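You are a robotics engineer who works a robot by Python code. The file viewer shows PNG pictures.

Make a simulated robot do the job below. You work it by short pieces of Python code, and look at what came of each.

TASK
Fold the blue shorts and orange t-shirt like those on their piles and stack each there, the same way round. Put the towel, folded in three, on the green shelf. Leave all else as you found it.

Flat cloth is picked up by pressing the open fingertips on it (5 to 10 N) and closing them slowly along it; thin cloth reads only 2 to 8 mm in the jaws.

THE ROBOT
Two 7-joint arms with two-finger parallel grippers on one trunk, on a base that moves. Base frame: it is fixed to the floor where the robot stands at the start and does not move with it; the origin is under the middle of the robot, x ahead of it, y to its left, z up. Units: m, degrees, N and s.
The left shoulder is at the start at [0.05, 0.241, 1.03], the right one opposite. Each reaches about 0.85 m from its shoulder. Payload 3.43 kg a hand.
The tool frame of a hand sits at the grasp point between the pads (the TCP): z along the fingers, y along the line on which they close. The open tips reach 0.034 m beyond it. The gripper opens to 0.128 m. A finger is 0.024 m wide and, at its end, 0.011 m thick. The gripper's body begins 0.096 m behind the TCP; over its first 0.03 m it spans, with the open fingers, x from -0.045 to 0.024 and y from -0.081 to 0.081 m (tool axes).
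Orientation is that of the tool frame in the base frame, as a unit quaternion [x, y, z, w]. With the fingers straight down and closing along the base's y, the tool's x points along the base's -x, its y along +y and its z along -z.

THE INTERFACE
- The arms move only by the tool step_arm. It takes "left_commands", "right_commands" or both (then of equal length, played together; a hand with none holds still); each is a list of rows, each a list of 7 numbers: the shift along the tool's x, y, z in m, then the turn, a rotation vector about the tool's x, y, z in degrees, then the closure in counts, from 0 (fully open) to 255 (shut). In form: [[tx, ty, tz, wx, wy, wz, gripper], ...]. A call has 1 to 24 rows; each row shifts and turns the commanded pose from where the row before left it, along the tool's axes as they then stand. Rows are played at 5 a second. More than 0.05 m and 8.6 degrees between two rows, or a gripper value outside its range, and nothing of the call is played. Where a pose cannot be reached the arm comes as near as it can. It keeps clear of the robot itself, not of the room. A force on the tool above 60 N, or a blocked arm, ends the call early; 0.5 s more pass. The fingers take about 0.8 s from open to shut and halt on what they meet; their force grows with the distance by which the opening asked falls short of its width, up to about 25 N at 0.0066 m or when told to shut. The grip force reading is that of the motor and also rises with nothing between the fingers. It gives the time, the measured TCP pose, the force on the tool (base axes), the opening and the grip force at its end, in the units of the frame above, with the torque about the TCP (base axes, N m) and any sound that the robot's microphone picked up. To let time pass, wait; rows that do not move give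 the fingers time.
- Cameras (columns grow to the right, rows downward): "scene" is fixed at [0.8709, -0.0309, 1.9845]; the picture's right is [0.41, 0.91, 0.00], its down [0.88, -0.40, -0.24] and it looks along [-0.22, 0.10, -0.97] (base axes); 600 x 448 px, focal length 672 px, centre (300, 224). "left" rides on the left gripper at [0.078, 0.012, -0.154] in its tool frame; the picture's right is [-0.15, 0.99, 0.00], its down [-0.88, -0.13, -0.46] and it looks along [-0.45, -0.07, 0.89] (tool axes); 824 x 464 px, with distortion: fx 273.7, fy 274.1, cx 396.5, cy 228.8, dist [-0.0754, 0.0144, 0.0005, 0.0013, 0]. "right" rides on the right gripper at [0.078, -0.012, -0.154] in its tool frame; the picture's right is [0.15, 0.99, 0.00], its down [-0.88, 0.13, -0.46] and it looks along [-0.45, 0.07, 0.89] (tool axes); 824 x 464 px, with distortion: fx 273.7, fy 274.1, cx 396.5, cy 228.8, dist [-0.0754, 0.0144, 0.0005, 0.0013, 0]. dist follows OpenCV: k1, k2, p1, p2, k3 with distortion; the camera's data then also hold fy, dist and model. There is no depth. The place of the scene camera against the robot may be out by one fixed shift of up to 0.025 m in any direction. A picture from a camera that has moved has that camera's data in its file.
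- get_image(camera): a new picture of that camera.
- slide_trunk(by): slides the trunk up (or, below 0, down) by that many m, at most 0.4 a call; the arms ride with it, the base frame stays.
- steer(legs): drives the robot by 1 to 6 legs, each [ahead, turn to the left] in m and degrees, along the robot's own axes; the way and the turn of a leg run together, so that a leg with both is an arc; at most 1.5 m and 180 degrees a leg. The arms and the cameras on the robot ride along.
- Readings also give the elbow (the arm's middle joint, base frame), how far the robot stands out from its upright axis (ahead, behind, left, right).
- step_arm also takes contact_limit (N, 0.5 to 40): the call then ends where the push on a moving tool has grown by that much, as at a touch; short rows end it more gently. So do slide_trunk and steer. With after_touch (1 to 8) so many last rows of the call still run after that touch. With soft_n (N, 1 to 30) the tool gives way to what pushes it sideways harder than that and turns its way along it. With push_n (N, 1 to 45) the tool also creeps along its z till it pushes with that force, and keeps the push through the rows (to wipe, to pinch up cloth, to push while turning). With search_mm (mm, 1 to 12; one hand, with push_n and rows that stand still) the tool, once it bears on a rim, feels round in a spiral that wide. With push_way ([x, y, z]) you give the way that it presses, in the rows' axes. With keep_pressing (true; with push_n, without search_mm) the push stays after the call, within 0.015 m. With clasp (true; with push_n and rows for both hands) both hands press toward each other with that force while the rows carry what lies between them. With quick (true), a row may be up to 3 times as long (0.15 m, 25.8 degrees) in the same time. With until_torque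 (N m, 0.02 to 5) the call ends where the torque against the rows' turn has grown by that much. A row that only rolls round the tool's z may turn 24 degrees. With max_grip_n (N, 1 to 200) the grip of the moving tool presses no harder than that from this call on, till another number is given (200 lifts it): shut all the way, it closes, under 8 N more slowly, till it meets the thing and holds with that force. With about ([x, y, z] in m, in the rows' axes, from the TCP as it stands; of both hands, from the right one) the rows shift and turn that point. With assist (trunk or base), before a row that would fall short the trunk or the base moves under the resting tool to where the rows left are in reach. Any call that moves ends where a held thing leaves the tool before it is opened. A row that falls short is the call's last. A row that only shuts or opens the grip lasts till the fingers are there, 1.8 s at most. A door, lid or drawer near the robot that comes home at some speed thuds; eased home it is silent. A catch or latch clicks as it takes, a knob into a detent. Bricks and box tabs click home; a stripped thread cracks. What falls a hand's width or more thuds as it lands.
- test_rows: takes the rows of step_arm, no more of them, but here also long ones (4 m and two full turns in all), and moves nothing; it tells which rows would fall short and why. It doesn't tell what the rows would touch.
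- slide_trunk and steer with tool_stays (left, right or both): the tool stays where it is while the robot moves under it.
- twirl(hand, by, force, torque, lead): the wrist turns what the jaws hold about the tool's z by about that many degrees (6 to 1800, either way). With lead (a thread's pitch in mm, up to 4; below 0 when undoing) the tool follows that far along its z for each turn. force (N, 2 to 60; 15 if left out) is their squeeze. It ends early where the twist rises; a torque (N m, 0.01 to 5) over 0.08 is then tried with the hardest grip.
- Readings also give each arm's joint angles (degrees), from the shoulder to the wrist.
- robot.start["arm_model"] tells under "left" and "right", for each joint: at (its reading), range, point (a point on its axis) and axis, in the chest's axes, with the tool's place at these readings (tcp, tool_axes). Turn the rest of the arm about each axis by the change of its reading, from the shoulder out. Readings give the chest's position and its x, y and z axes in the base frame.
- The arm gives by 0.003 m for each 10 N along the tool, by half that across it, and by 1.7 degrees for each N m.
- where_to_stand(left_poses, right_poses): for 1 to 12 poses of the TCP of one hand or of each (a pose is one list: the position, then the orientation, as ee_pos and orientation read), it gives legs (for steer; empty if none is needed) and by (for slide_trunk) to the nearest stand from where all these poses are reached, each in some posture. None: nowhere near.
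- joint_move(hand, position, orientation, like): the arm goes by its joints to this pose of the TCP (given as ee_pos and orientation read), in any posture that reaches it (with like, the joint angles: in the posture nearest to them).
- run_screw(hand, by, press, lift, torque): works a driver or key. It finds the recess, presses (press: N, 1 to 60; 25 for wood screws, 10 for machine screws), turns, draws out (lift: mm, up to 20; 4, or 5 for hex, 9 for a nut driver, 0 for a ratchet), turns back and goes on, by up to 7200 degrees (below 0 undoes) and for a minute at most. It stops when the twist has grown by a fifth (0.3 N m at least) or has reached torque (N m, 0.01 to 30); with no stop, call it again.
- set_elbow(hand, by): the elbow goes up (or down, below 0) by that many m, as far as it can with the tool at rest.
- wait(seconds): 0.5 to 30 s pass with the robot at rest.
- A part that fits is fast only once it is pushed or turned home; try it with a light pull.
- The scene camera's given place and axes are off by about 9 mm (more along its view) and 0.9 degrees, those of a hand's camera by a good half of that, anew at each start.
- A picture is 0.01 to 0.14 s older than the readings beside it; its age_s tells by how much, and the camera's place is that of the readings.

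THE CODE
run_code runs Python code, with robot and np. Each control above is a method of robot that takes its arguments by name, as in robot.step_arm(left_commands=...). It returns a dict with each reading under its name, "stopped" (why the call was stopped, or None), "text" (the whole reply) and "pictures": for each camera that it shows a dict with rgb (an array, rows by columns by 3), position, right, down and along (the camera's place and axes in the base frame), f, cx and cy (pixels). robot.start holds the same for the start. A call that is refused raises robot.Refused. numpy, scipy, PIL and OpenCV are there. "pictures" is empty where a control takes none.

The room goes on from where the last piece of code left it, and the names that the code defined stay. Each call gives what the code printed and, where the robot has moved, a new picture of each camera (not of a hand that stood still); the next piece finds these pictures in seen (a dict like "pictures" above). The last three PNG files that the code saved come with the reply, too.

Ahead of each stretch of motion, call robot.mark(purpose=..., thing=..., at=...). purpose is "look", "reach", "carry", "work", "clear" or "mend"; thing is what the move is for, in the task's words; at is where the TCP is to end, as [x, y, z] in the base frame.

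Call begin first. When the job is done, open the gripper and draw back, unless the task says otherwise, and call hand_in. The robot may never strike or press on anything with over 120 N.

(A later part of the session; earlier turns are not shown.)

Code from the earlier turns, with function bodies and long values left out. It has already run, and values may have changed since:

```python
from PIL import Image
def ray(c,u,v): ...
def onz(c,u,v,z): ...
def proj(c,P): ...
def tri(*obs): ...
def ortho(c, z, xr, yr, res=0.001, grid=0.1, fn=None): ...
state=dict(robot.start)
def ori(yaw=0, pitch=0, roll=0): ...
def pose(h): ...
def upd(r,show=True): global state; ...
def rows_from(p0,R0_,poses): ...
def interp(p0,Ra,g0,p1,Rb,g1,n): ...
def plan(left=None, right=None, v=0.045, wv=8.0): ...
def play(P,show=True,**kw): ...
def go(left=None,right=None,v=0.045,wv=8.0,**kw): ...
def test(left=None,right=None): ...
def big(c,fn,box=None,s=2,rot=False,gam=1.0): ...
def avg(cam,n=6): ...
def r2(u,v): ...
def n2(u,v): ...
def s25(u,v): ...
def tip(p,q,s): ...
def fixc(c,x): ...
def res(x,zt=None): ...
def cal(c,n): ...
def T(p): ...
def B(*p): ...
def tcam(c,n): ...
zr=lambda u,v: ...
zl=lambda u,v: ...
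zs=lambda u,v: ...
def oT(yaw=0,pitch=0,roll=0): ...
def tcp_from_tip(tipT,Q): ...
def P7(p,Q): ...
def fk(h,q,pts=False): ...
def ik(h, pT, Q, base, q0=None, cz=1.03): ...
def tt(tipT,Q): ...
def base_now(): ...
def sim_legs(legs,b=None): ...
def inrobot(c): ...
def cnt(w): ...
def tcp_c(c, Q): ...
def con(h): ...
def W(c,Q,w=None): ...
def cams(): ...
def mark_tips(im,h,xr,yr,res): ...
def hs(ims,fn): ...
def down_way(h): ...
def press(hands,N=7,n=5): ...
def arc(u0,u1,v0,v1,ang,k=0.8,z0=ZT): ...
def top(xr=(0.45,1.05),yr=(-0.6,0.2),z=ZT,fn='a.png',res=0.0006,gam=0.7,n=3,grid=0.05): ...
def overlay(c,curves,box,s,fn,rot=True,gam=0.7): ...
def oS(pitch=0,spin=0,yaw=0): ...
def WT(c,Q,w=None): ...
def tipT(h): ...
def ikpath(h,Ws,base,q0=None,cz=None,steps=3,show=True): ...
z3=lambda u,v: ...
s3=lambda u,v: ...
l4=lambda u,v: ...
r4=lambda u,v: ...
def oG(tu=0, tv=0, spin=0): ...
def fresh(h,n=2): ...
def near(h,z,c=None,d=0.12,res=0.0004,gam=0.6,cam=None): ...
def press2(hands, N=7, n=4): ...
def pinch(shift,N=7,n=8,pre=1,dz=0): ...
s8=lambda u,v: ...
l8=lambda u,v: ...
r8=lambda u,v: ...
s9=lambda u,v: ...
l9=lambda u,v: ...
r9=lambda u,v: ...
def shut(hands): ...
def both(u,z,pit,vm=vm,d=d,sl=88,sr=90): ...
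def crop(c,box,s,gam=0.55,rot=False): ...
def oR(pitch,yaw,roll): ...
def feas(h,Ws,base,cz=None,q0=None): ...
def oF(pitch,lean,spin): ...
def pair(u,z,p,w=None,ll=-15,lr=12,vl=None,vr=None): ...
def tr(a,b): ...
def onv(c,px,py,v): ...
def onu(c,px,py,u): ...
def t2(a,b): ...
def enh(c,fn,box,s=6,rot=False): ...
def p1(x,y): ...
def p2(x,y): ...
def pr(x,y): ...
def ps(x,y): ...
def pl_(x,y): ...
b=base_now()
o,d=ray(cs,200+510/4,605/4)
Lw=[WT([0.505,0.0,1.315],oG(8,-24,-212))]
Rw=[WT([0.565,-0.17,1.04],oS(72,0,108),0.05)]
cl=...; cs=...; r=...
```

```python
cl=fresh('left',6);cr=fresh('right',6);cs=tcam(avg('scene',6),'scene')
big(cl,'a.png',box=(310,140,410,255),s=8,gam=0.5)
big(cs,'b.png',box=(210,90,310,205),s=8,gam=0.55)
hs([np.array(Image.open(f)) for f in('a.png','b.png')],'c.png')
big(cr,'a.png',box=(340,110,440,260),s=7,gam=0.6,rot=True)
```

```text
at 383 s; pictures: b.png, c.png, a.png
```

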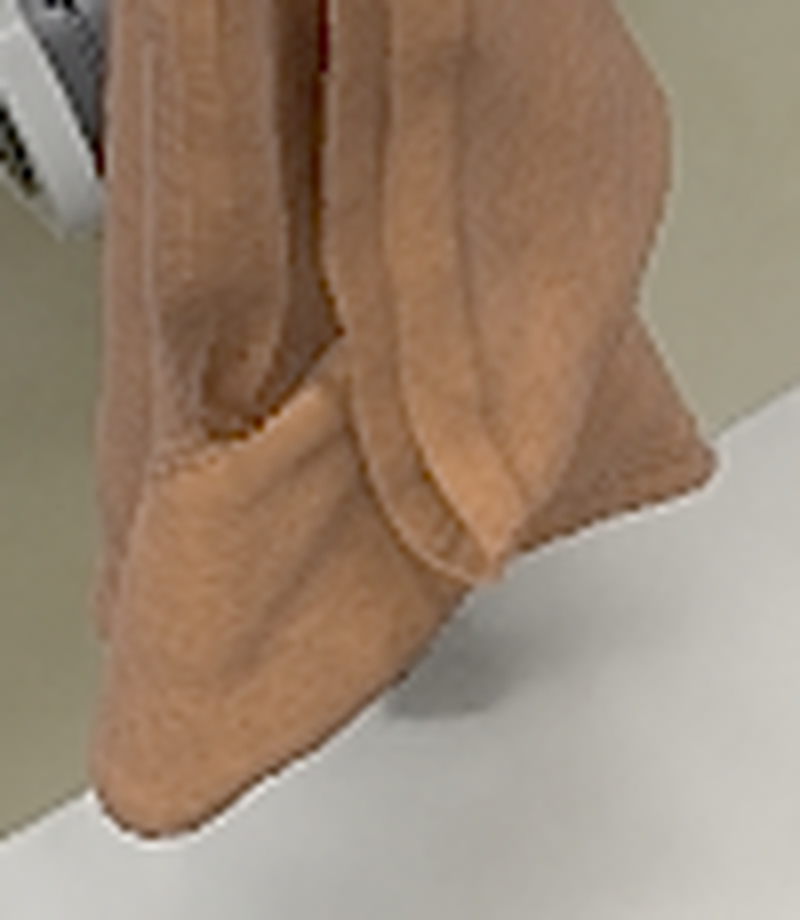

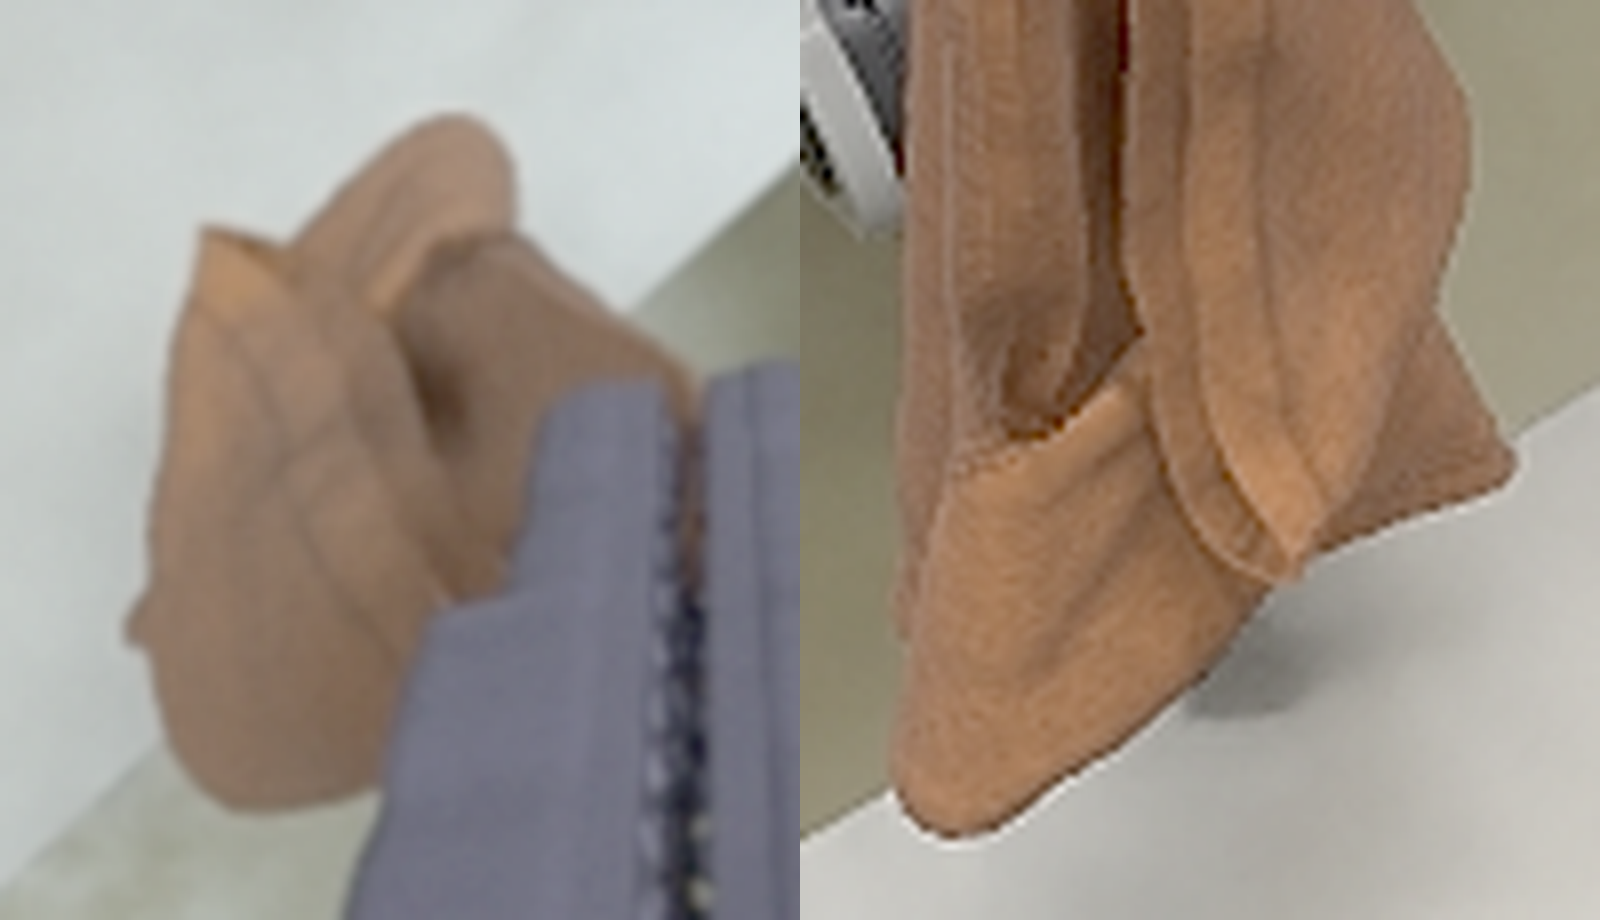

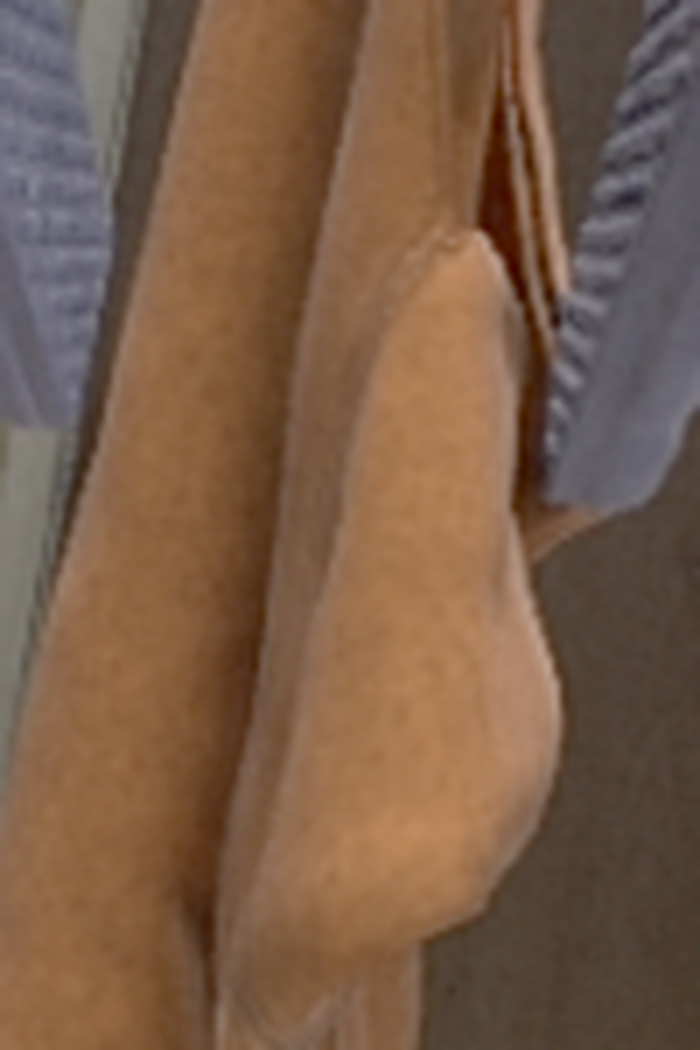

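```python
def ps(x,y): return (cs,210+x/8,90+y/8)
def pl_(x,y): return (cl,310+x/8,140+y/8)
def pr(x,y): return (cr,440-x/7,260-y/7)
print('C2',tri(ps(497,572),pl_(205,232)),tri(ps(497,572),pr(615,500)))
print('stitch at seam',tri(ps(527,510),pl_(192,295)))
print('inner hem',tri(ps(345,335),pr(540,330)),tri(ps(345,335),pl_(400,345)))
print('sleeve tip',tri(ps(150,835),pl_(465,115)),tri(ps(150,835),pr(450,800)))
print('armpit',tri(ps(225,440),pr(450,235)))
print('bulge',tri(ps(668,140),pl_(230,808)))
print('seam mid',tri(ps(600,370),pl_(155,520)))
```

```text
C2 (array([ 0.5772, -0.0064,  1.0605]), [0.0017, 0.0017]) (array([ 0.5631, -0.004 ,  1.0307]), [0.0039, 0.0039])
stitch at seam (array([0.57  , 0.0039, 1.0599]), [0.0017, 0.0017])
inner hem (array([ 0.534 , -0.0072,  1.0647]), [0.0073, 0.0073]) (array([ 0.5369, -0.014 ,  1.0942]), [0.0009, 0.0009])
sleeve tip (array([ 0.5639, -0.0768,  0.9835]), [0.0014, 0.0014]) (array([ 0.5587, -0.0784,  0.9806]), [0.0034, 0.0034])
armpit (array([ 0.533 , -0.0383,  1.0737]), [0.0027, 0.0027])
bulge (array([0.4805, 0.0821, 0.9497]), [0.0026, 0.0026])
seam mid (array([0.5418, 0.0382, 1.0196]), [0.0042, 0.0042])
at 383 s; pictures: none, as the robot has not moved
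```

```python
Qg=oS(75,0,130);ax=T(Qg.apply([0,0,1]));c2=np.array([0.568,-0.005,1.043])
Rw=[WT([0.62,-0.11,1.05],oS(74,0,120),0.04),WT(c2-0.03*ax,Qg,0.036)]
r=test(None,Rw+[WT(c2+0.025*ax,Qg)])
if 'every row is in reach' in r['text']:
    robot.mark(purpose='reach',thing='orange t-shirt: second hem corner',at=list(map(float,WT(c2+0.02*ax,Qg)[0])))
    r=go(None,Rw,v=0.025)
    cl=fresh('left',3);cr=fresh('right',4);cs=tcam(avg('scene',4),'scene')
    big(cr,'a.png',box=(300,100,500,320),s=4,gam=0.55,rot=True)
    big(cs,'b.png',box=(210,90,330,250),s=5.5,gam=0.55)
    hs([np.array(Image.open('a.png')),np.array(Image.open('b.png'))],'b.png')
```

```text
right hand would fall short: row 1, 2, 3 (row 1: joint 5, 6 at its end (1 is at the shoulder); short by 0.067 m and 9.0 degrees; no clear posture reaches the last pose from here; it does with the base 0.1 m ahead and 0.0 to the left; it does with the tool turned by [6.0, -5.0, -29.0] degrees about the base axes; with assist the robot looks for a place from which the rows are in reach)
at 383 s; pictures: scene
```

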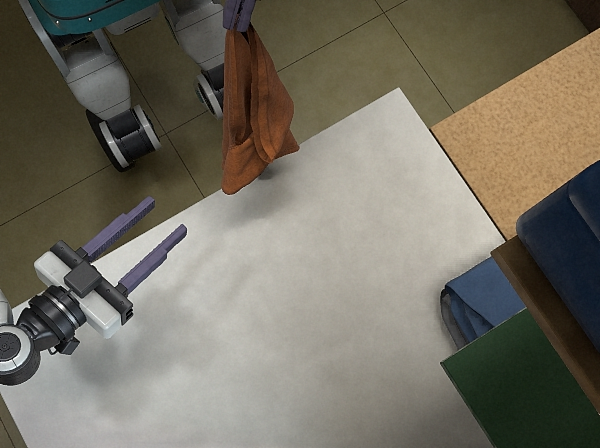

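```python
print(state['right_joint angles'],state['left_joint angles'])
b=base_now()
for dx,dy in((-0.11,0.0),(-0.11,0.06),(-0.15,0.05)):
    c=c2+[dx,dy,0]
    for yaw,pit in((130,75),(122,60),(130,50)):
        Q=oS(pit,0,yaw);a=T(Q.apply([0,0,1]))
        print(dx,dy,yaw,pit,ik('right',T(WT(c-0.03*a,Q)[0]),Q,b,cz=1.129)[:3],ik('right',T(WT(c+0.025*a,Q)[0]),Q,b,cz=1.129)[:3])
    for Q in(oG(8,-24,-212),oG(5,-24,-222)):
        print('   L',ik('left',T(WT([0.505+dx,dy,1.315],Q)[0]),Q,b,cz=1.129)[:3])
```

```text
[81.7, 27.2, -65.6, 37.8, 142.2, -104.6, -87.8] [129.6, 13.3, -65.8, 45.3, 111.7, -115.1, -156.1]
-0.11 0.0 130 75 (array([  80.,   12.,  -67.,   46.,  145., -104.,  -85.]), 0.0, 0.0) (array([ 77.,  14., -68.,  59., 144., -94., -82.]), 0.0, 0.0)
-0.11 0.0 122 60 (array([ 86.,  21., -69.,  66., 138., -92., -73.]), 0.0, 0.0) (array([ 83.,  20., -71.,  74., 135., -84., -70.]), 0.0, 0.0)
-0.11 0.0 130 50 (array([  93.,   13.,  -72.,   56.,  133., -101.,  -77.]), 0.0, 0.0) (array([ 89.,  14., -73.,  67., 131., -93., -73.]), 0.0, 0.0)
   L (array([ 132.,   24.,  -63.,   74.,  125., -112., -135.]), 0.0, 0.0)
   L (array([ 134.,   24.,  -66.,   71.,  128., -112., -146.]), 0.0, 0.0)
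-0.11 0.06 130 75 (array([  82.,    4.,  -67.,   40.,  144., -101.,  -85.]), 0.0, 0.0) (array([ 78.,   5., -69.,  53., 143., -91., -82.]), 0.0, 0.0)
-0.11 0.06 122 60 (array([ 87.,  13., -71.,  62., 136., -88., -71.]), 0.0, 0.0) (array([ 84.,  11., -72.,  68., 134., -80., -69.]), 0.0, 0.0)
-0.11 0.06 130 50 (array([ 94.,   4., -73.,  49., 133., -98., -77.]), 0.0, 0.0) (array([ 90.,   4., -75.,  59., 131., -90., -73.]), 0.0, 0.0)
   L (array([ 137.,   34.,  -72.,   76.,  132., -112., -141.]), 0.0, 0.0)
   L (array([ 139.,   34.,  -77.,   73.,  135., -112., -154.]), 0.0, 0.0)
-0.15 0.05 130 75 (array([ 78.,  13., -68.,  61., 145., -92., -80.]), 0.0, 0.0) (array([ 75.,  13., -69.,  70., 143., -84., -77.]), 0.0, 0.0)
-0.15 0.05 122 60 (array([ 85.,  20., -70.,  77., 137., -82., -66.]), 0.0, 0.0) (array([ 82.,  18., -72.,  82., 133., -75., -63.]), 0.0, 0.0)
-0.15 0.05 130 50 (array([ 92.,  12., -72.,  67., 133., -92., -69.]), 0.0, 0.0) (array([ 89.,  11., -74.,  75., 131., -85., -66.]), 0.0, 0.0)
   L (array([ 137.,   35.,  -66.,   82.,  134., -112., -133.]), 0.0, 0.0)
   L (array([ 138.,   34.,  -70.,   80.,  137., -112., -145.]), 0.0, 0.0)
at 383 s; pictures: none, as the robot has not moved
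```

```python
Lw=[WT([0.39,0.0,1.315],oG(9,-25,-228))]
Rw=[WT([0.515,-0.115,1.05],oS(72,0,120),0.04)]
r=test(Lw,Rw)
if 'every row is in reach' in r['text']:
    robot.mark(purpose='reach',thing='orange t-shirt: second hem corner',at=list(map(float,B(0.46,-0.02,1.05))))
    r=go(Lw,Rw,v=0.012)
```

```text
every row is in reach
t 385.3 stopped None
  left [0.3794, 0.0615, 1.3454] [0.911, -0.344, 0.168, 0.154] F [-0.5, 0.6, -1.0] w 0.0027 gf 25.0
  right [0.5448, -0.0771, 1.0606] [0.725, -0.36, -0.525, -0.262] F [4.4, -4.2, -2.2] w 0.0401 gf 0.2
at 385 s; pictures: scene, right, left
```

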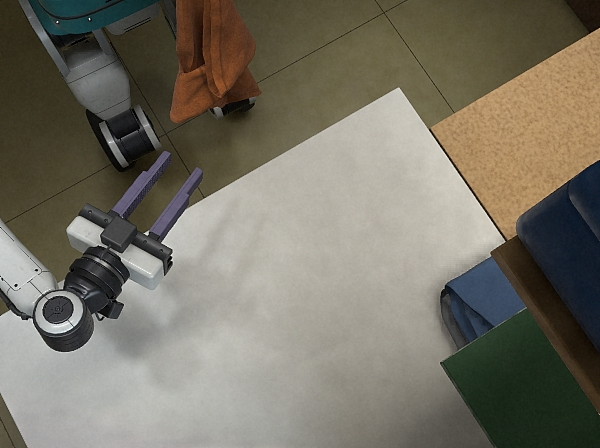

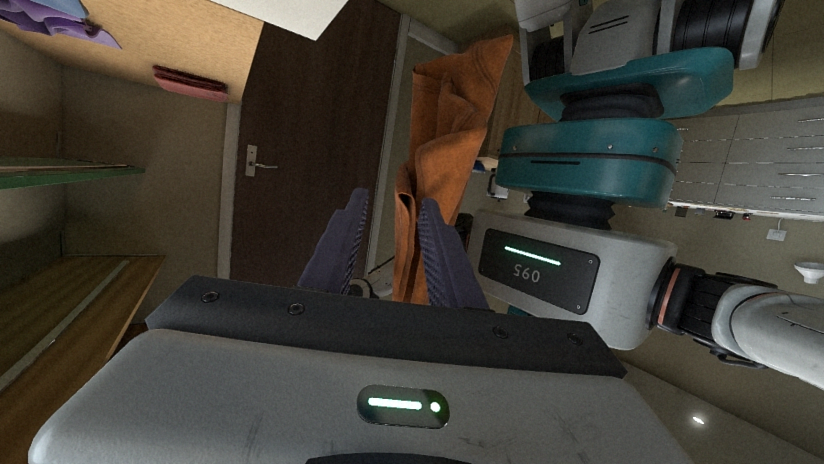

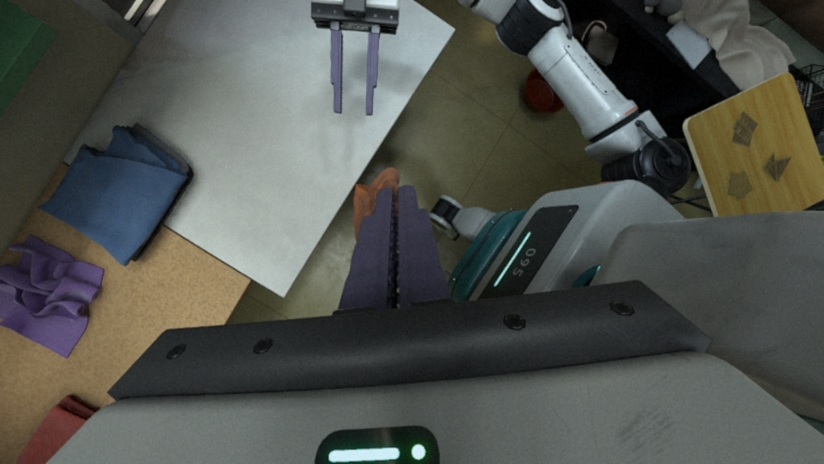

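```python
cl=fresh('left',3);cr=fresh('right',4);cs=tcam(avg('scene',4),'scene')
big(cr,'a.png',box=(300,100,500,320),s=4,gam=0.55,rot=True)
big(cs,'b.png',box=(150,0,290,160),s=5.5,gam=0.55)
hs([np.array(Image.open('a.png')),np.array(Image.open('b.png'))],'b.png')
big(cl,'a.png',box=(300,120,420,260),s=6,gam=0.5)
```

```text
at 389 s; pictures: b.png, a.png
```

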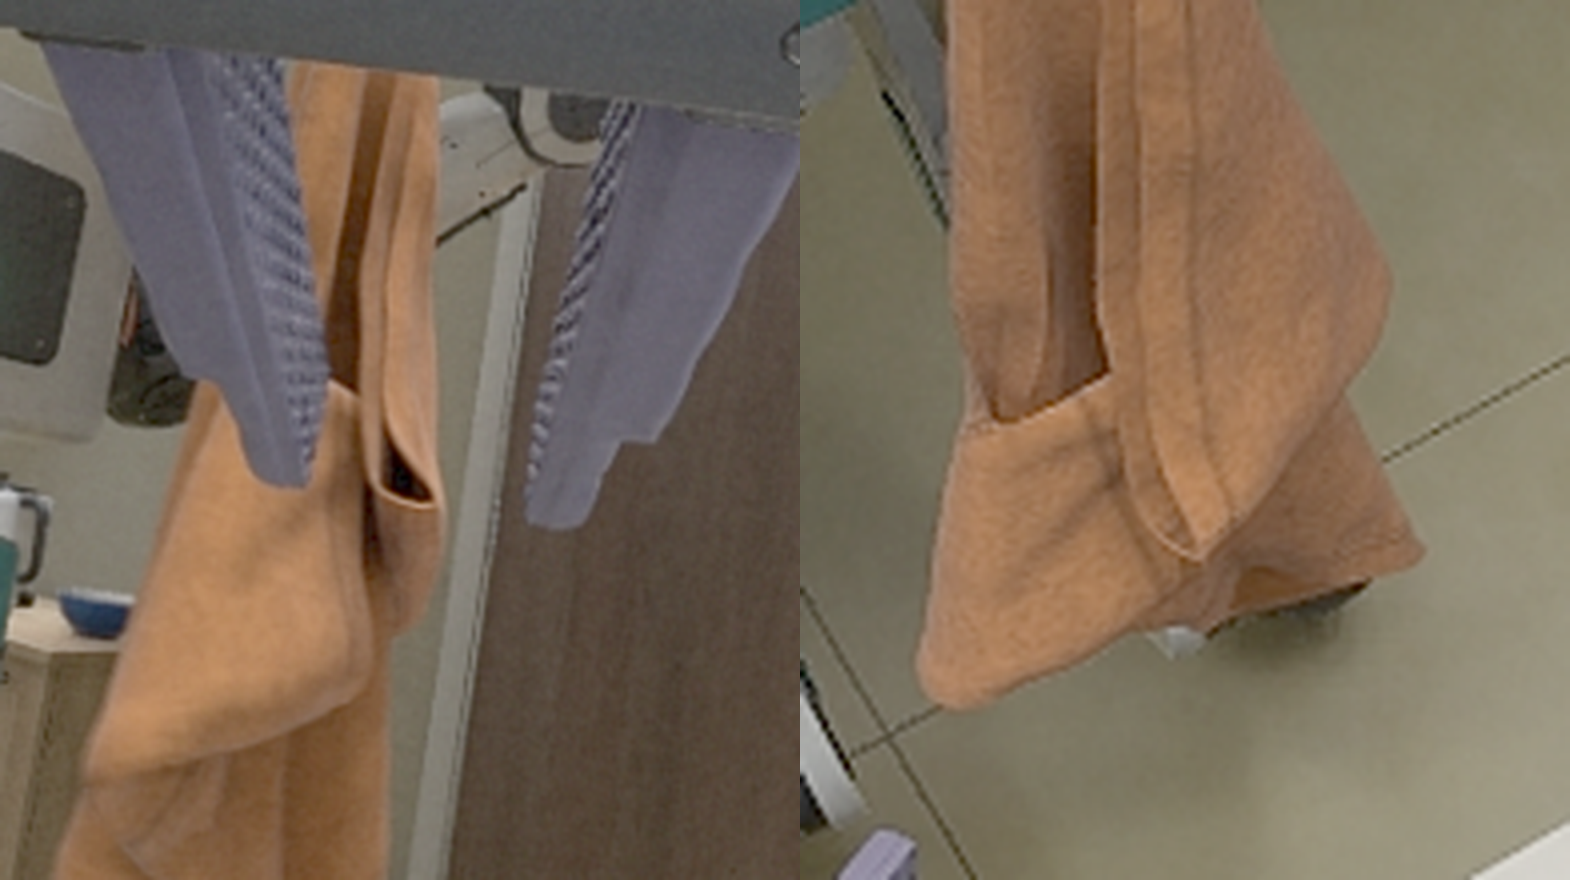

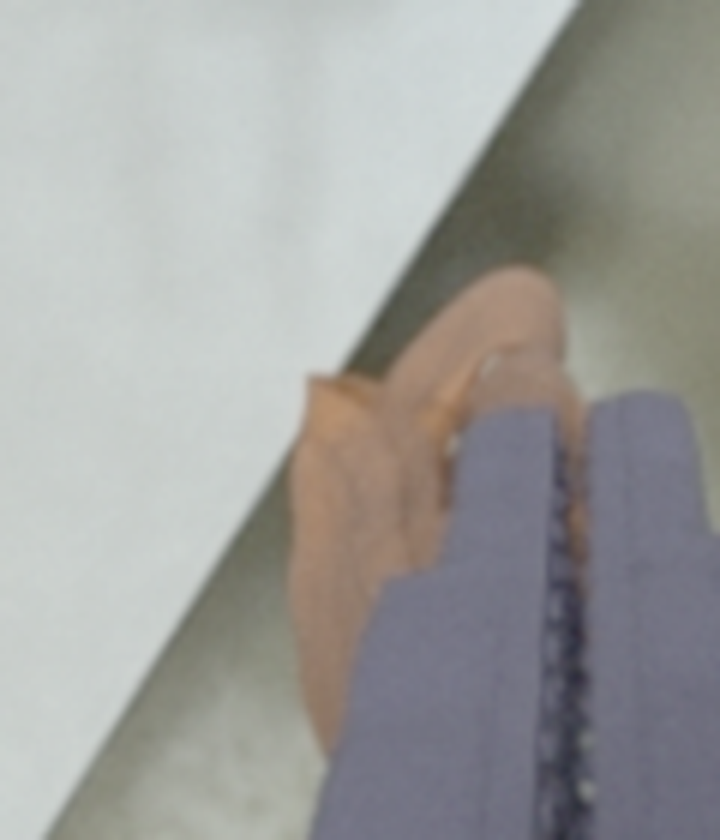

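```python
def ps(x,y): return (cs,150+(x-800)/5.5,y/5.5)
def pl_(x,y): return (cl,300+x/6,120+y/6)
def pr(x,y): return (cr,500-x/4,320-y/4)
print('C2',tri(ps(1200,557),pr(438,503)),tri(ps(1200,557),pl_(310,377),pr(438,503)))
print('loop inner',tri(ps(1140,520),pr(378,485)))
print('hem outer',tri(ps(1150,440),pr(388,420)))
print('sleeve top at flap',tri(ps(1110,375),pr(358,395)))
print('sleeve tip',tri(ps(945,705),pr(90,770)))
print('sleeve lower',tri(ps(1160,600),pr(360,690)))
print(tipT('right'),cr['position'])
```

```text
C2 (array([ 0.4544, -0.0188,  1.0411]), [0.0001, 0.0001]) (array([ 0.458 , -0.0192,  1.0427]), [0.0028, 0.0052, 0.0032])
loop inner (array([ 0.4382, -0.0275,  1.0438]), [0.0, 0.0])
hem outer (array([ 0.4302, -0.0166,  1.0648]), [0.0004, 0.0004])
sleeve top at flap (array([ 0.4146, -0.0164,  1.0727]), [0.0024, 0.0024])
sleeve tip (array([ 0.4169, -0.0952,  0.9605]), [0.0044, 0.0044])
sleeve lower (array([ 0.4379, -0.0258,  0.985 ]), [0.0031, 0.0031])
[ 0.5151 -0.1153  1.05  ] [ 0.62601828 -0.29496424  1.03392406]
at 389 s; pictures: none, as the robot has not moved
```

```python
Qg=oS(66,0,126);ax=T(Qg.apply([0,0,1]));c2=np.array([0.4475,-0.0215,1.047])
Rw=[WT(c2-0.025*ax,Qg,0.031),WT(c2+0.024*ax,Qg)]
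r=test(None,Rw)
if 'every row is in reach' in r['text']:
    r=go(None,Rw,v=[0.025,0.008])
    cr=fresh('right',3);cs=tcam(avg('scene',3),'scene')
    big(cr,'a.png',box=(300,100,500,320),s=4,gam=0.55,rot=True)
    big(cs,'b.png',box=(150,0,290,160),s=5.5,gam=0.55)
    hs([np.array(Image.open('a.png')),np.array(Image.open('b.png'))],'b.png')
```

```text
every row is in reach
t 391.3 stopped None
  left [0.3797, 0.0617, 1.3453] [0.911, -0.344, 0.167, 0.154] F [0.0, 0.1, -1.4] w 0.0027 gf 25.0
  right [0.4533, 0.0269, 1.0512] [0.77, -0.334, -0.499, -0.216] F [3.1, -3.9, -0.9] w 0.0309 gf 0.0
at 392 s; pictures: scene, right, a.png, b.png
```

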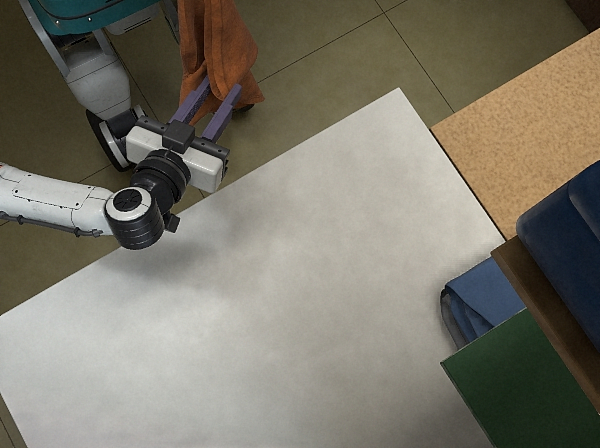

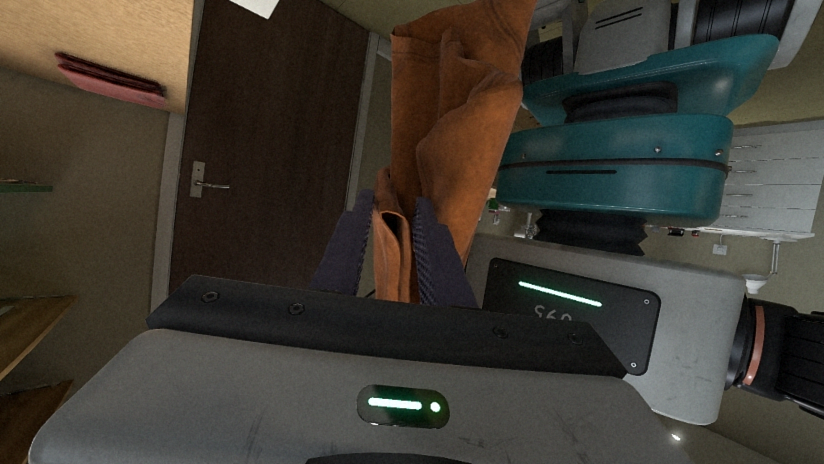

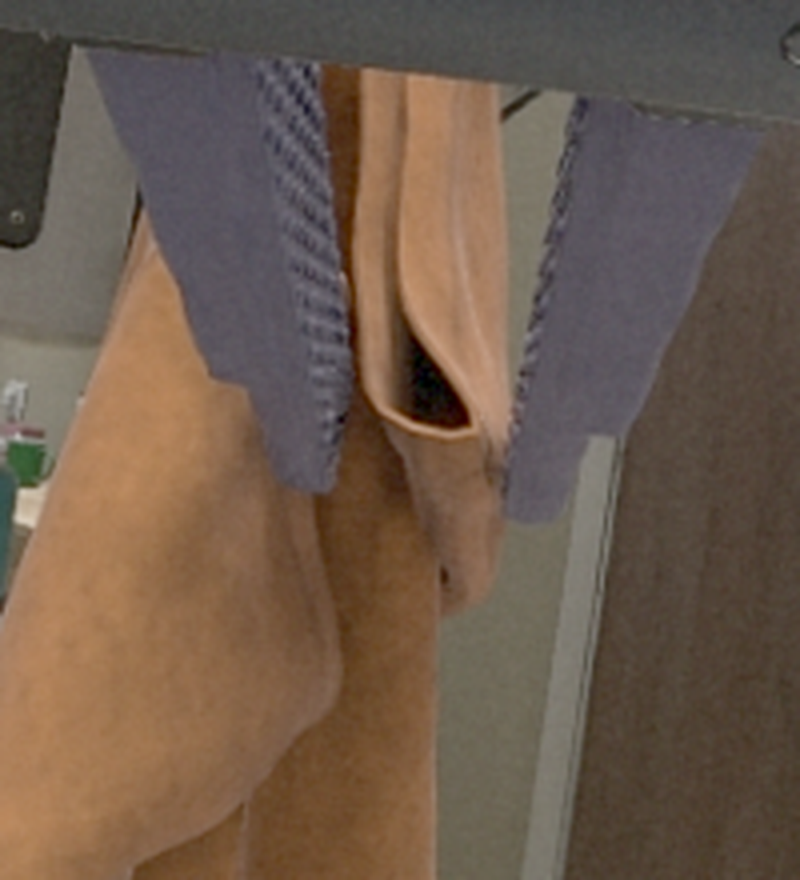

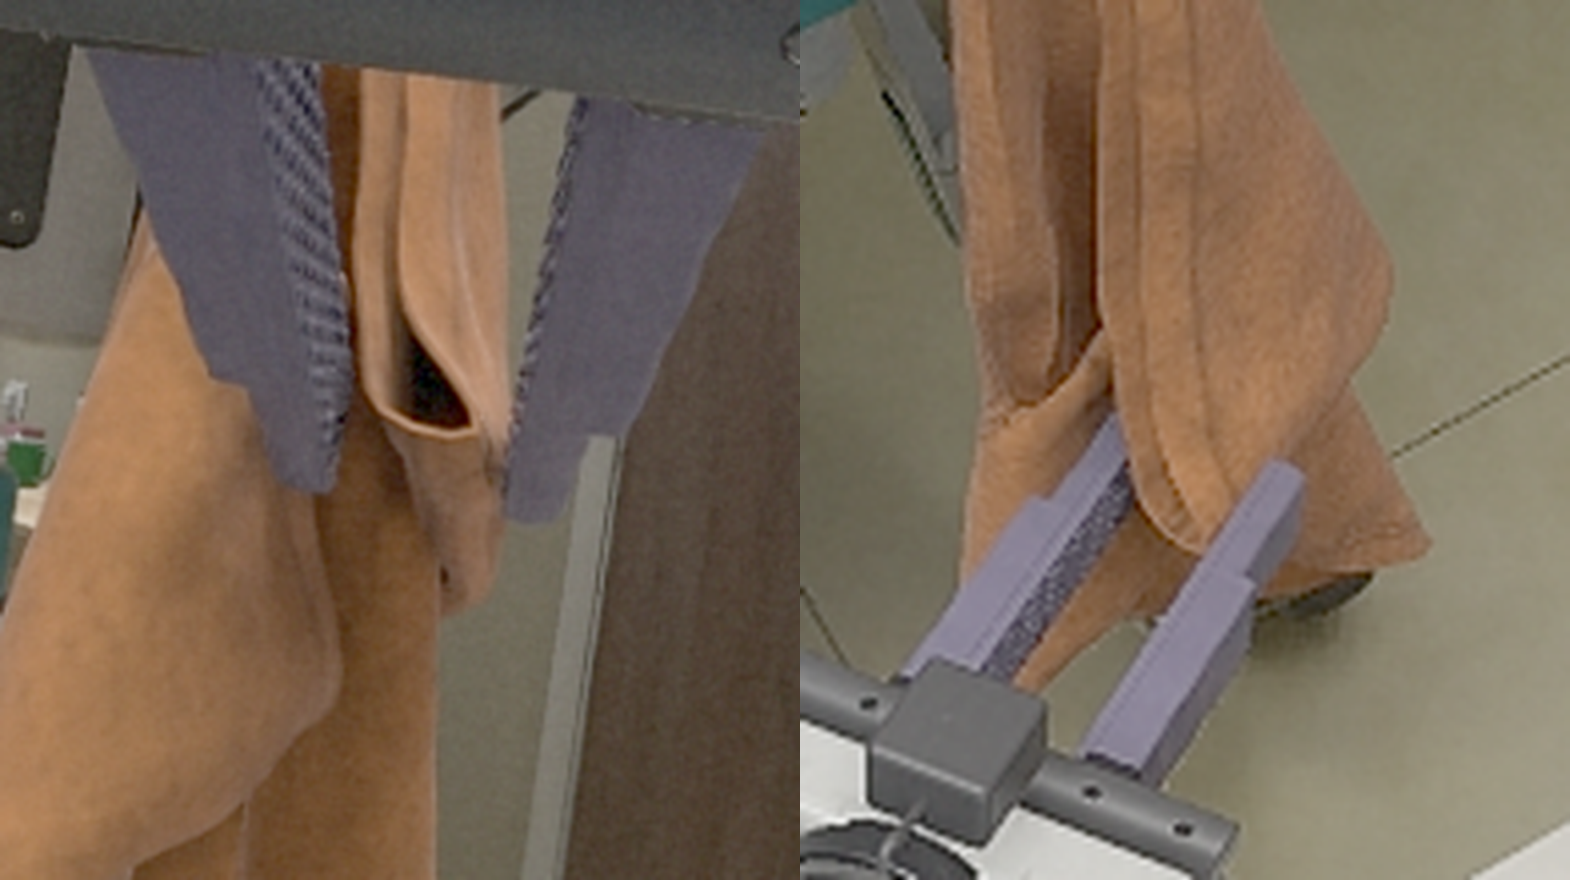

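```python
t0=c2+0.024*ax
r=go(None,[WT(t0+0.005*ax,Qg,0.0),WT(t0+0.005*ax+[0,0,0.003],Qg,0.0)],v=[0.0013,0.001])
Lw=[WT([0.41,0.02,1.31],oG(12,-24,-200)),WT([0.48,0.07,1.29],oG(22,-20,-140)),WT([0.55,0.085,1.29],oF(32,-15,-90))]
Rw=[WT([0.475,-0.08,1.09],oS(58,0,116)),WT([0.52,-0.15,1.20],oG(10,35,100)),WT([0.55,-0.165,1.29],oF(32,15,90))]
r=test(Lw,Rw)
if 'every row is in reach' in r['text'] and state['right_grip_width']>0.0015:
    robot.mark(purpose='work',thing='orange t-shirt: spread by both hem corners',at=list(map(float,Rw[-1][0])))
    r=go(Lw,Rw,v=0.02,wv=6)
    cl=fresh('left',2);cr=fresh('right',2)
    big(cl,'a.png',s=1.3,gam=0.6);big(cr,'b.png',s=1.3,gam=0.6)
```

```text
t 393.3 stopped None
  left [0.3797, 0.0617, 1.3453] [0.911, -0.344, 0.167, 0.154] F [0.0, 0.1, -1.4] w 0.0027 gf 24.7
  right [0.4493, 0.0302, 1.0518] [0.77, -0.333, -0.499, -0.216] F [3.1, -1.6, -0.3] w 0.0027 gf 25.2
every row is in reach
t 398.7 stopped None
  left [0.5166, 0.1583, 1.3181] [0.656, 0.691, 0.121, 0.278] F [-0.3, -1.8, -2.5] w 0.0027 gf 25.1
  right [0.5502, -0.1094, 1.3177] [0.735, -0.607, 0.086, -0.289] F [-0.5, -1.4, -0.4] w 0.0027 gf 25.1
at 399 s; pictures: scene, right, left, a.png, b.png
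```

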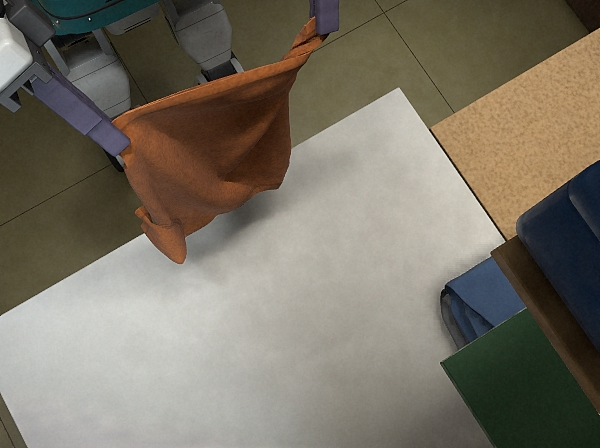

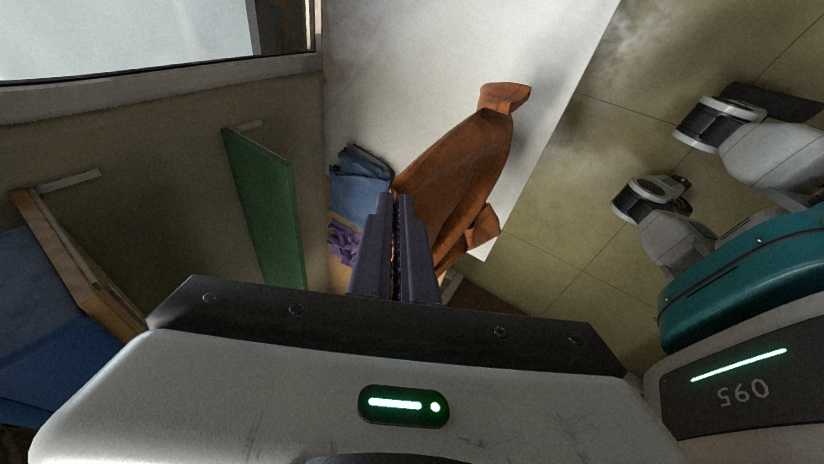

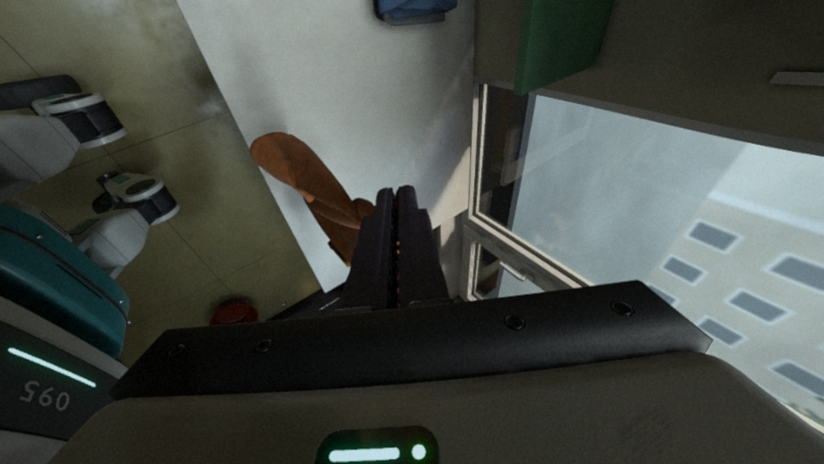

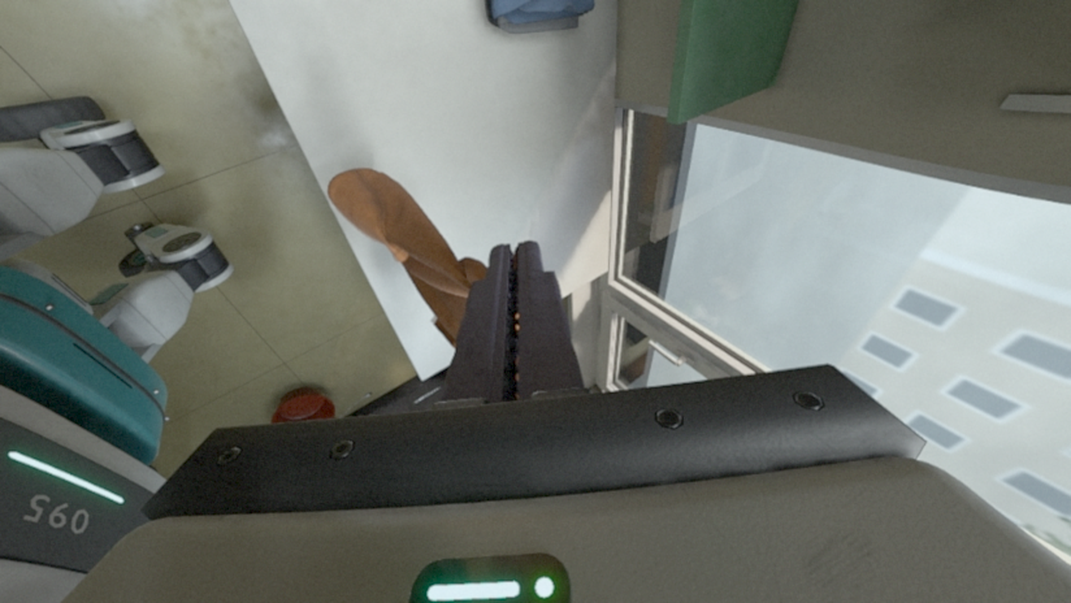

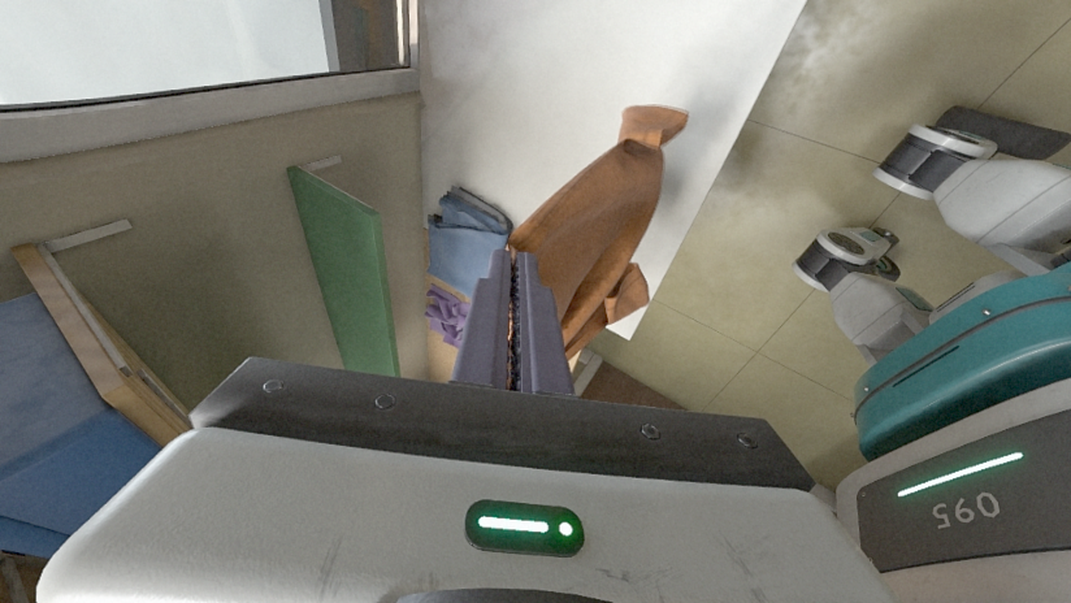

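```python
vL,vR=0.096,-0.176
l,r_=pair(0.57,1.29,30,ll=-8,lr=10)
r=go([l],[r_],v=0.008,wv=3)
cs=tcam(avg('scene',6),'scene');big(cs,'a.png',box=(80,0,360,290),s=4,gam=0.55)
```

```text
t 402.1 stopped None
  left [0.5362, 0.1676, 1.3196] [0.652, 0.71, 0.151, 0.22] F [-1.4, -1.4, -1.4] w 0.0027 gf 25.2
  right [0.5716, -0.1123, 1.3189] [0.736, -0.621, 0.11, -0.248] F [-1.4, 0.3, -0.4] w 0.0027 gf 24.8
at 403 s; pictures: scene, right, left, a.png
```

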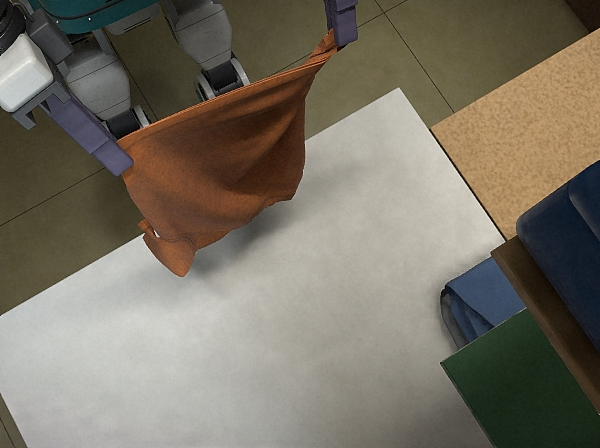

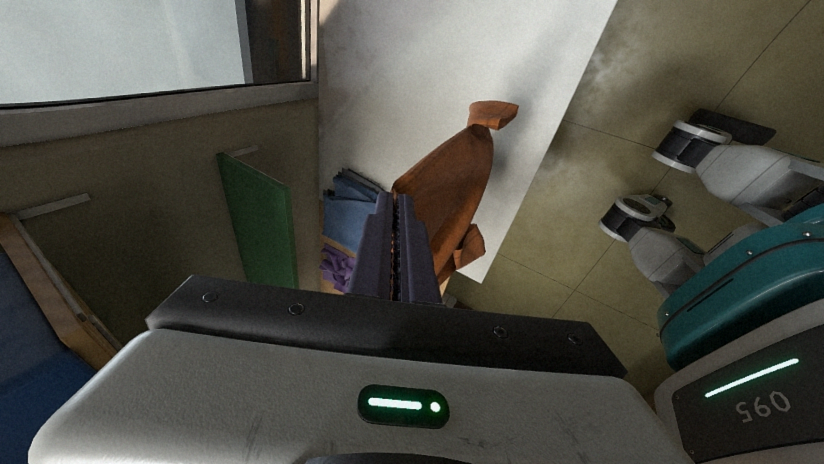

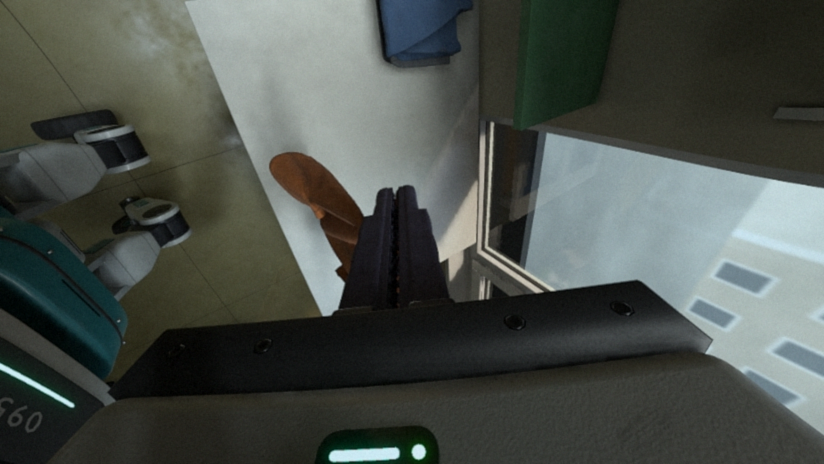

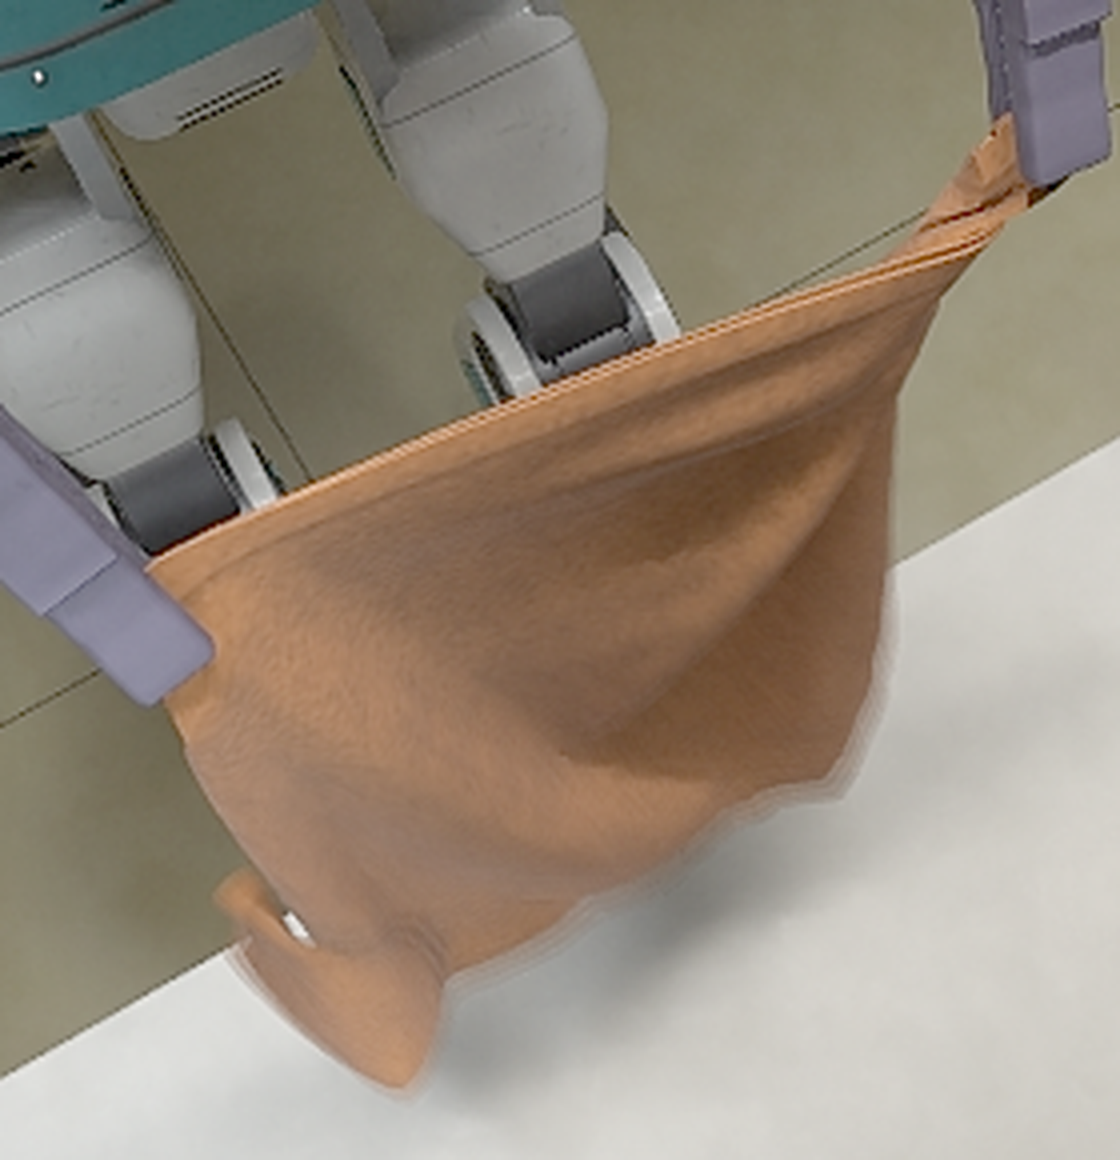

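```python
cs=tcam(avg('scene',12),'scene');enh(cs,'a.png',(130,140,320,290),6)
cr=fresh('right',10);big(cr,'b.png',box=(390,85,540,295),s=5,gam=0.5)
cl=fresh('left',10);big(cl,'c.png',box=(250,135,400,300),s=6,gam=0.45)
```

```text
at 405 s; pictures: a.png, b.png, c.png
```

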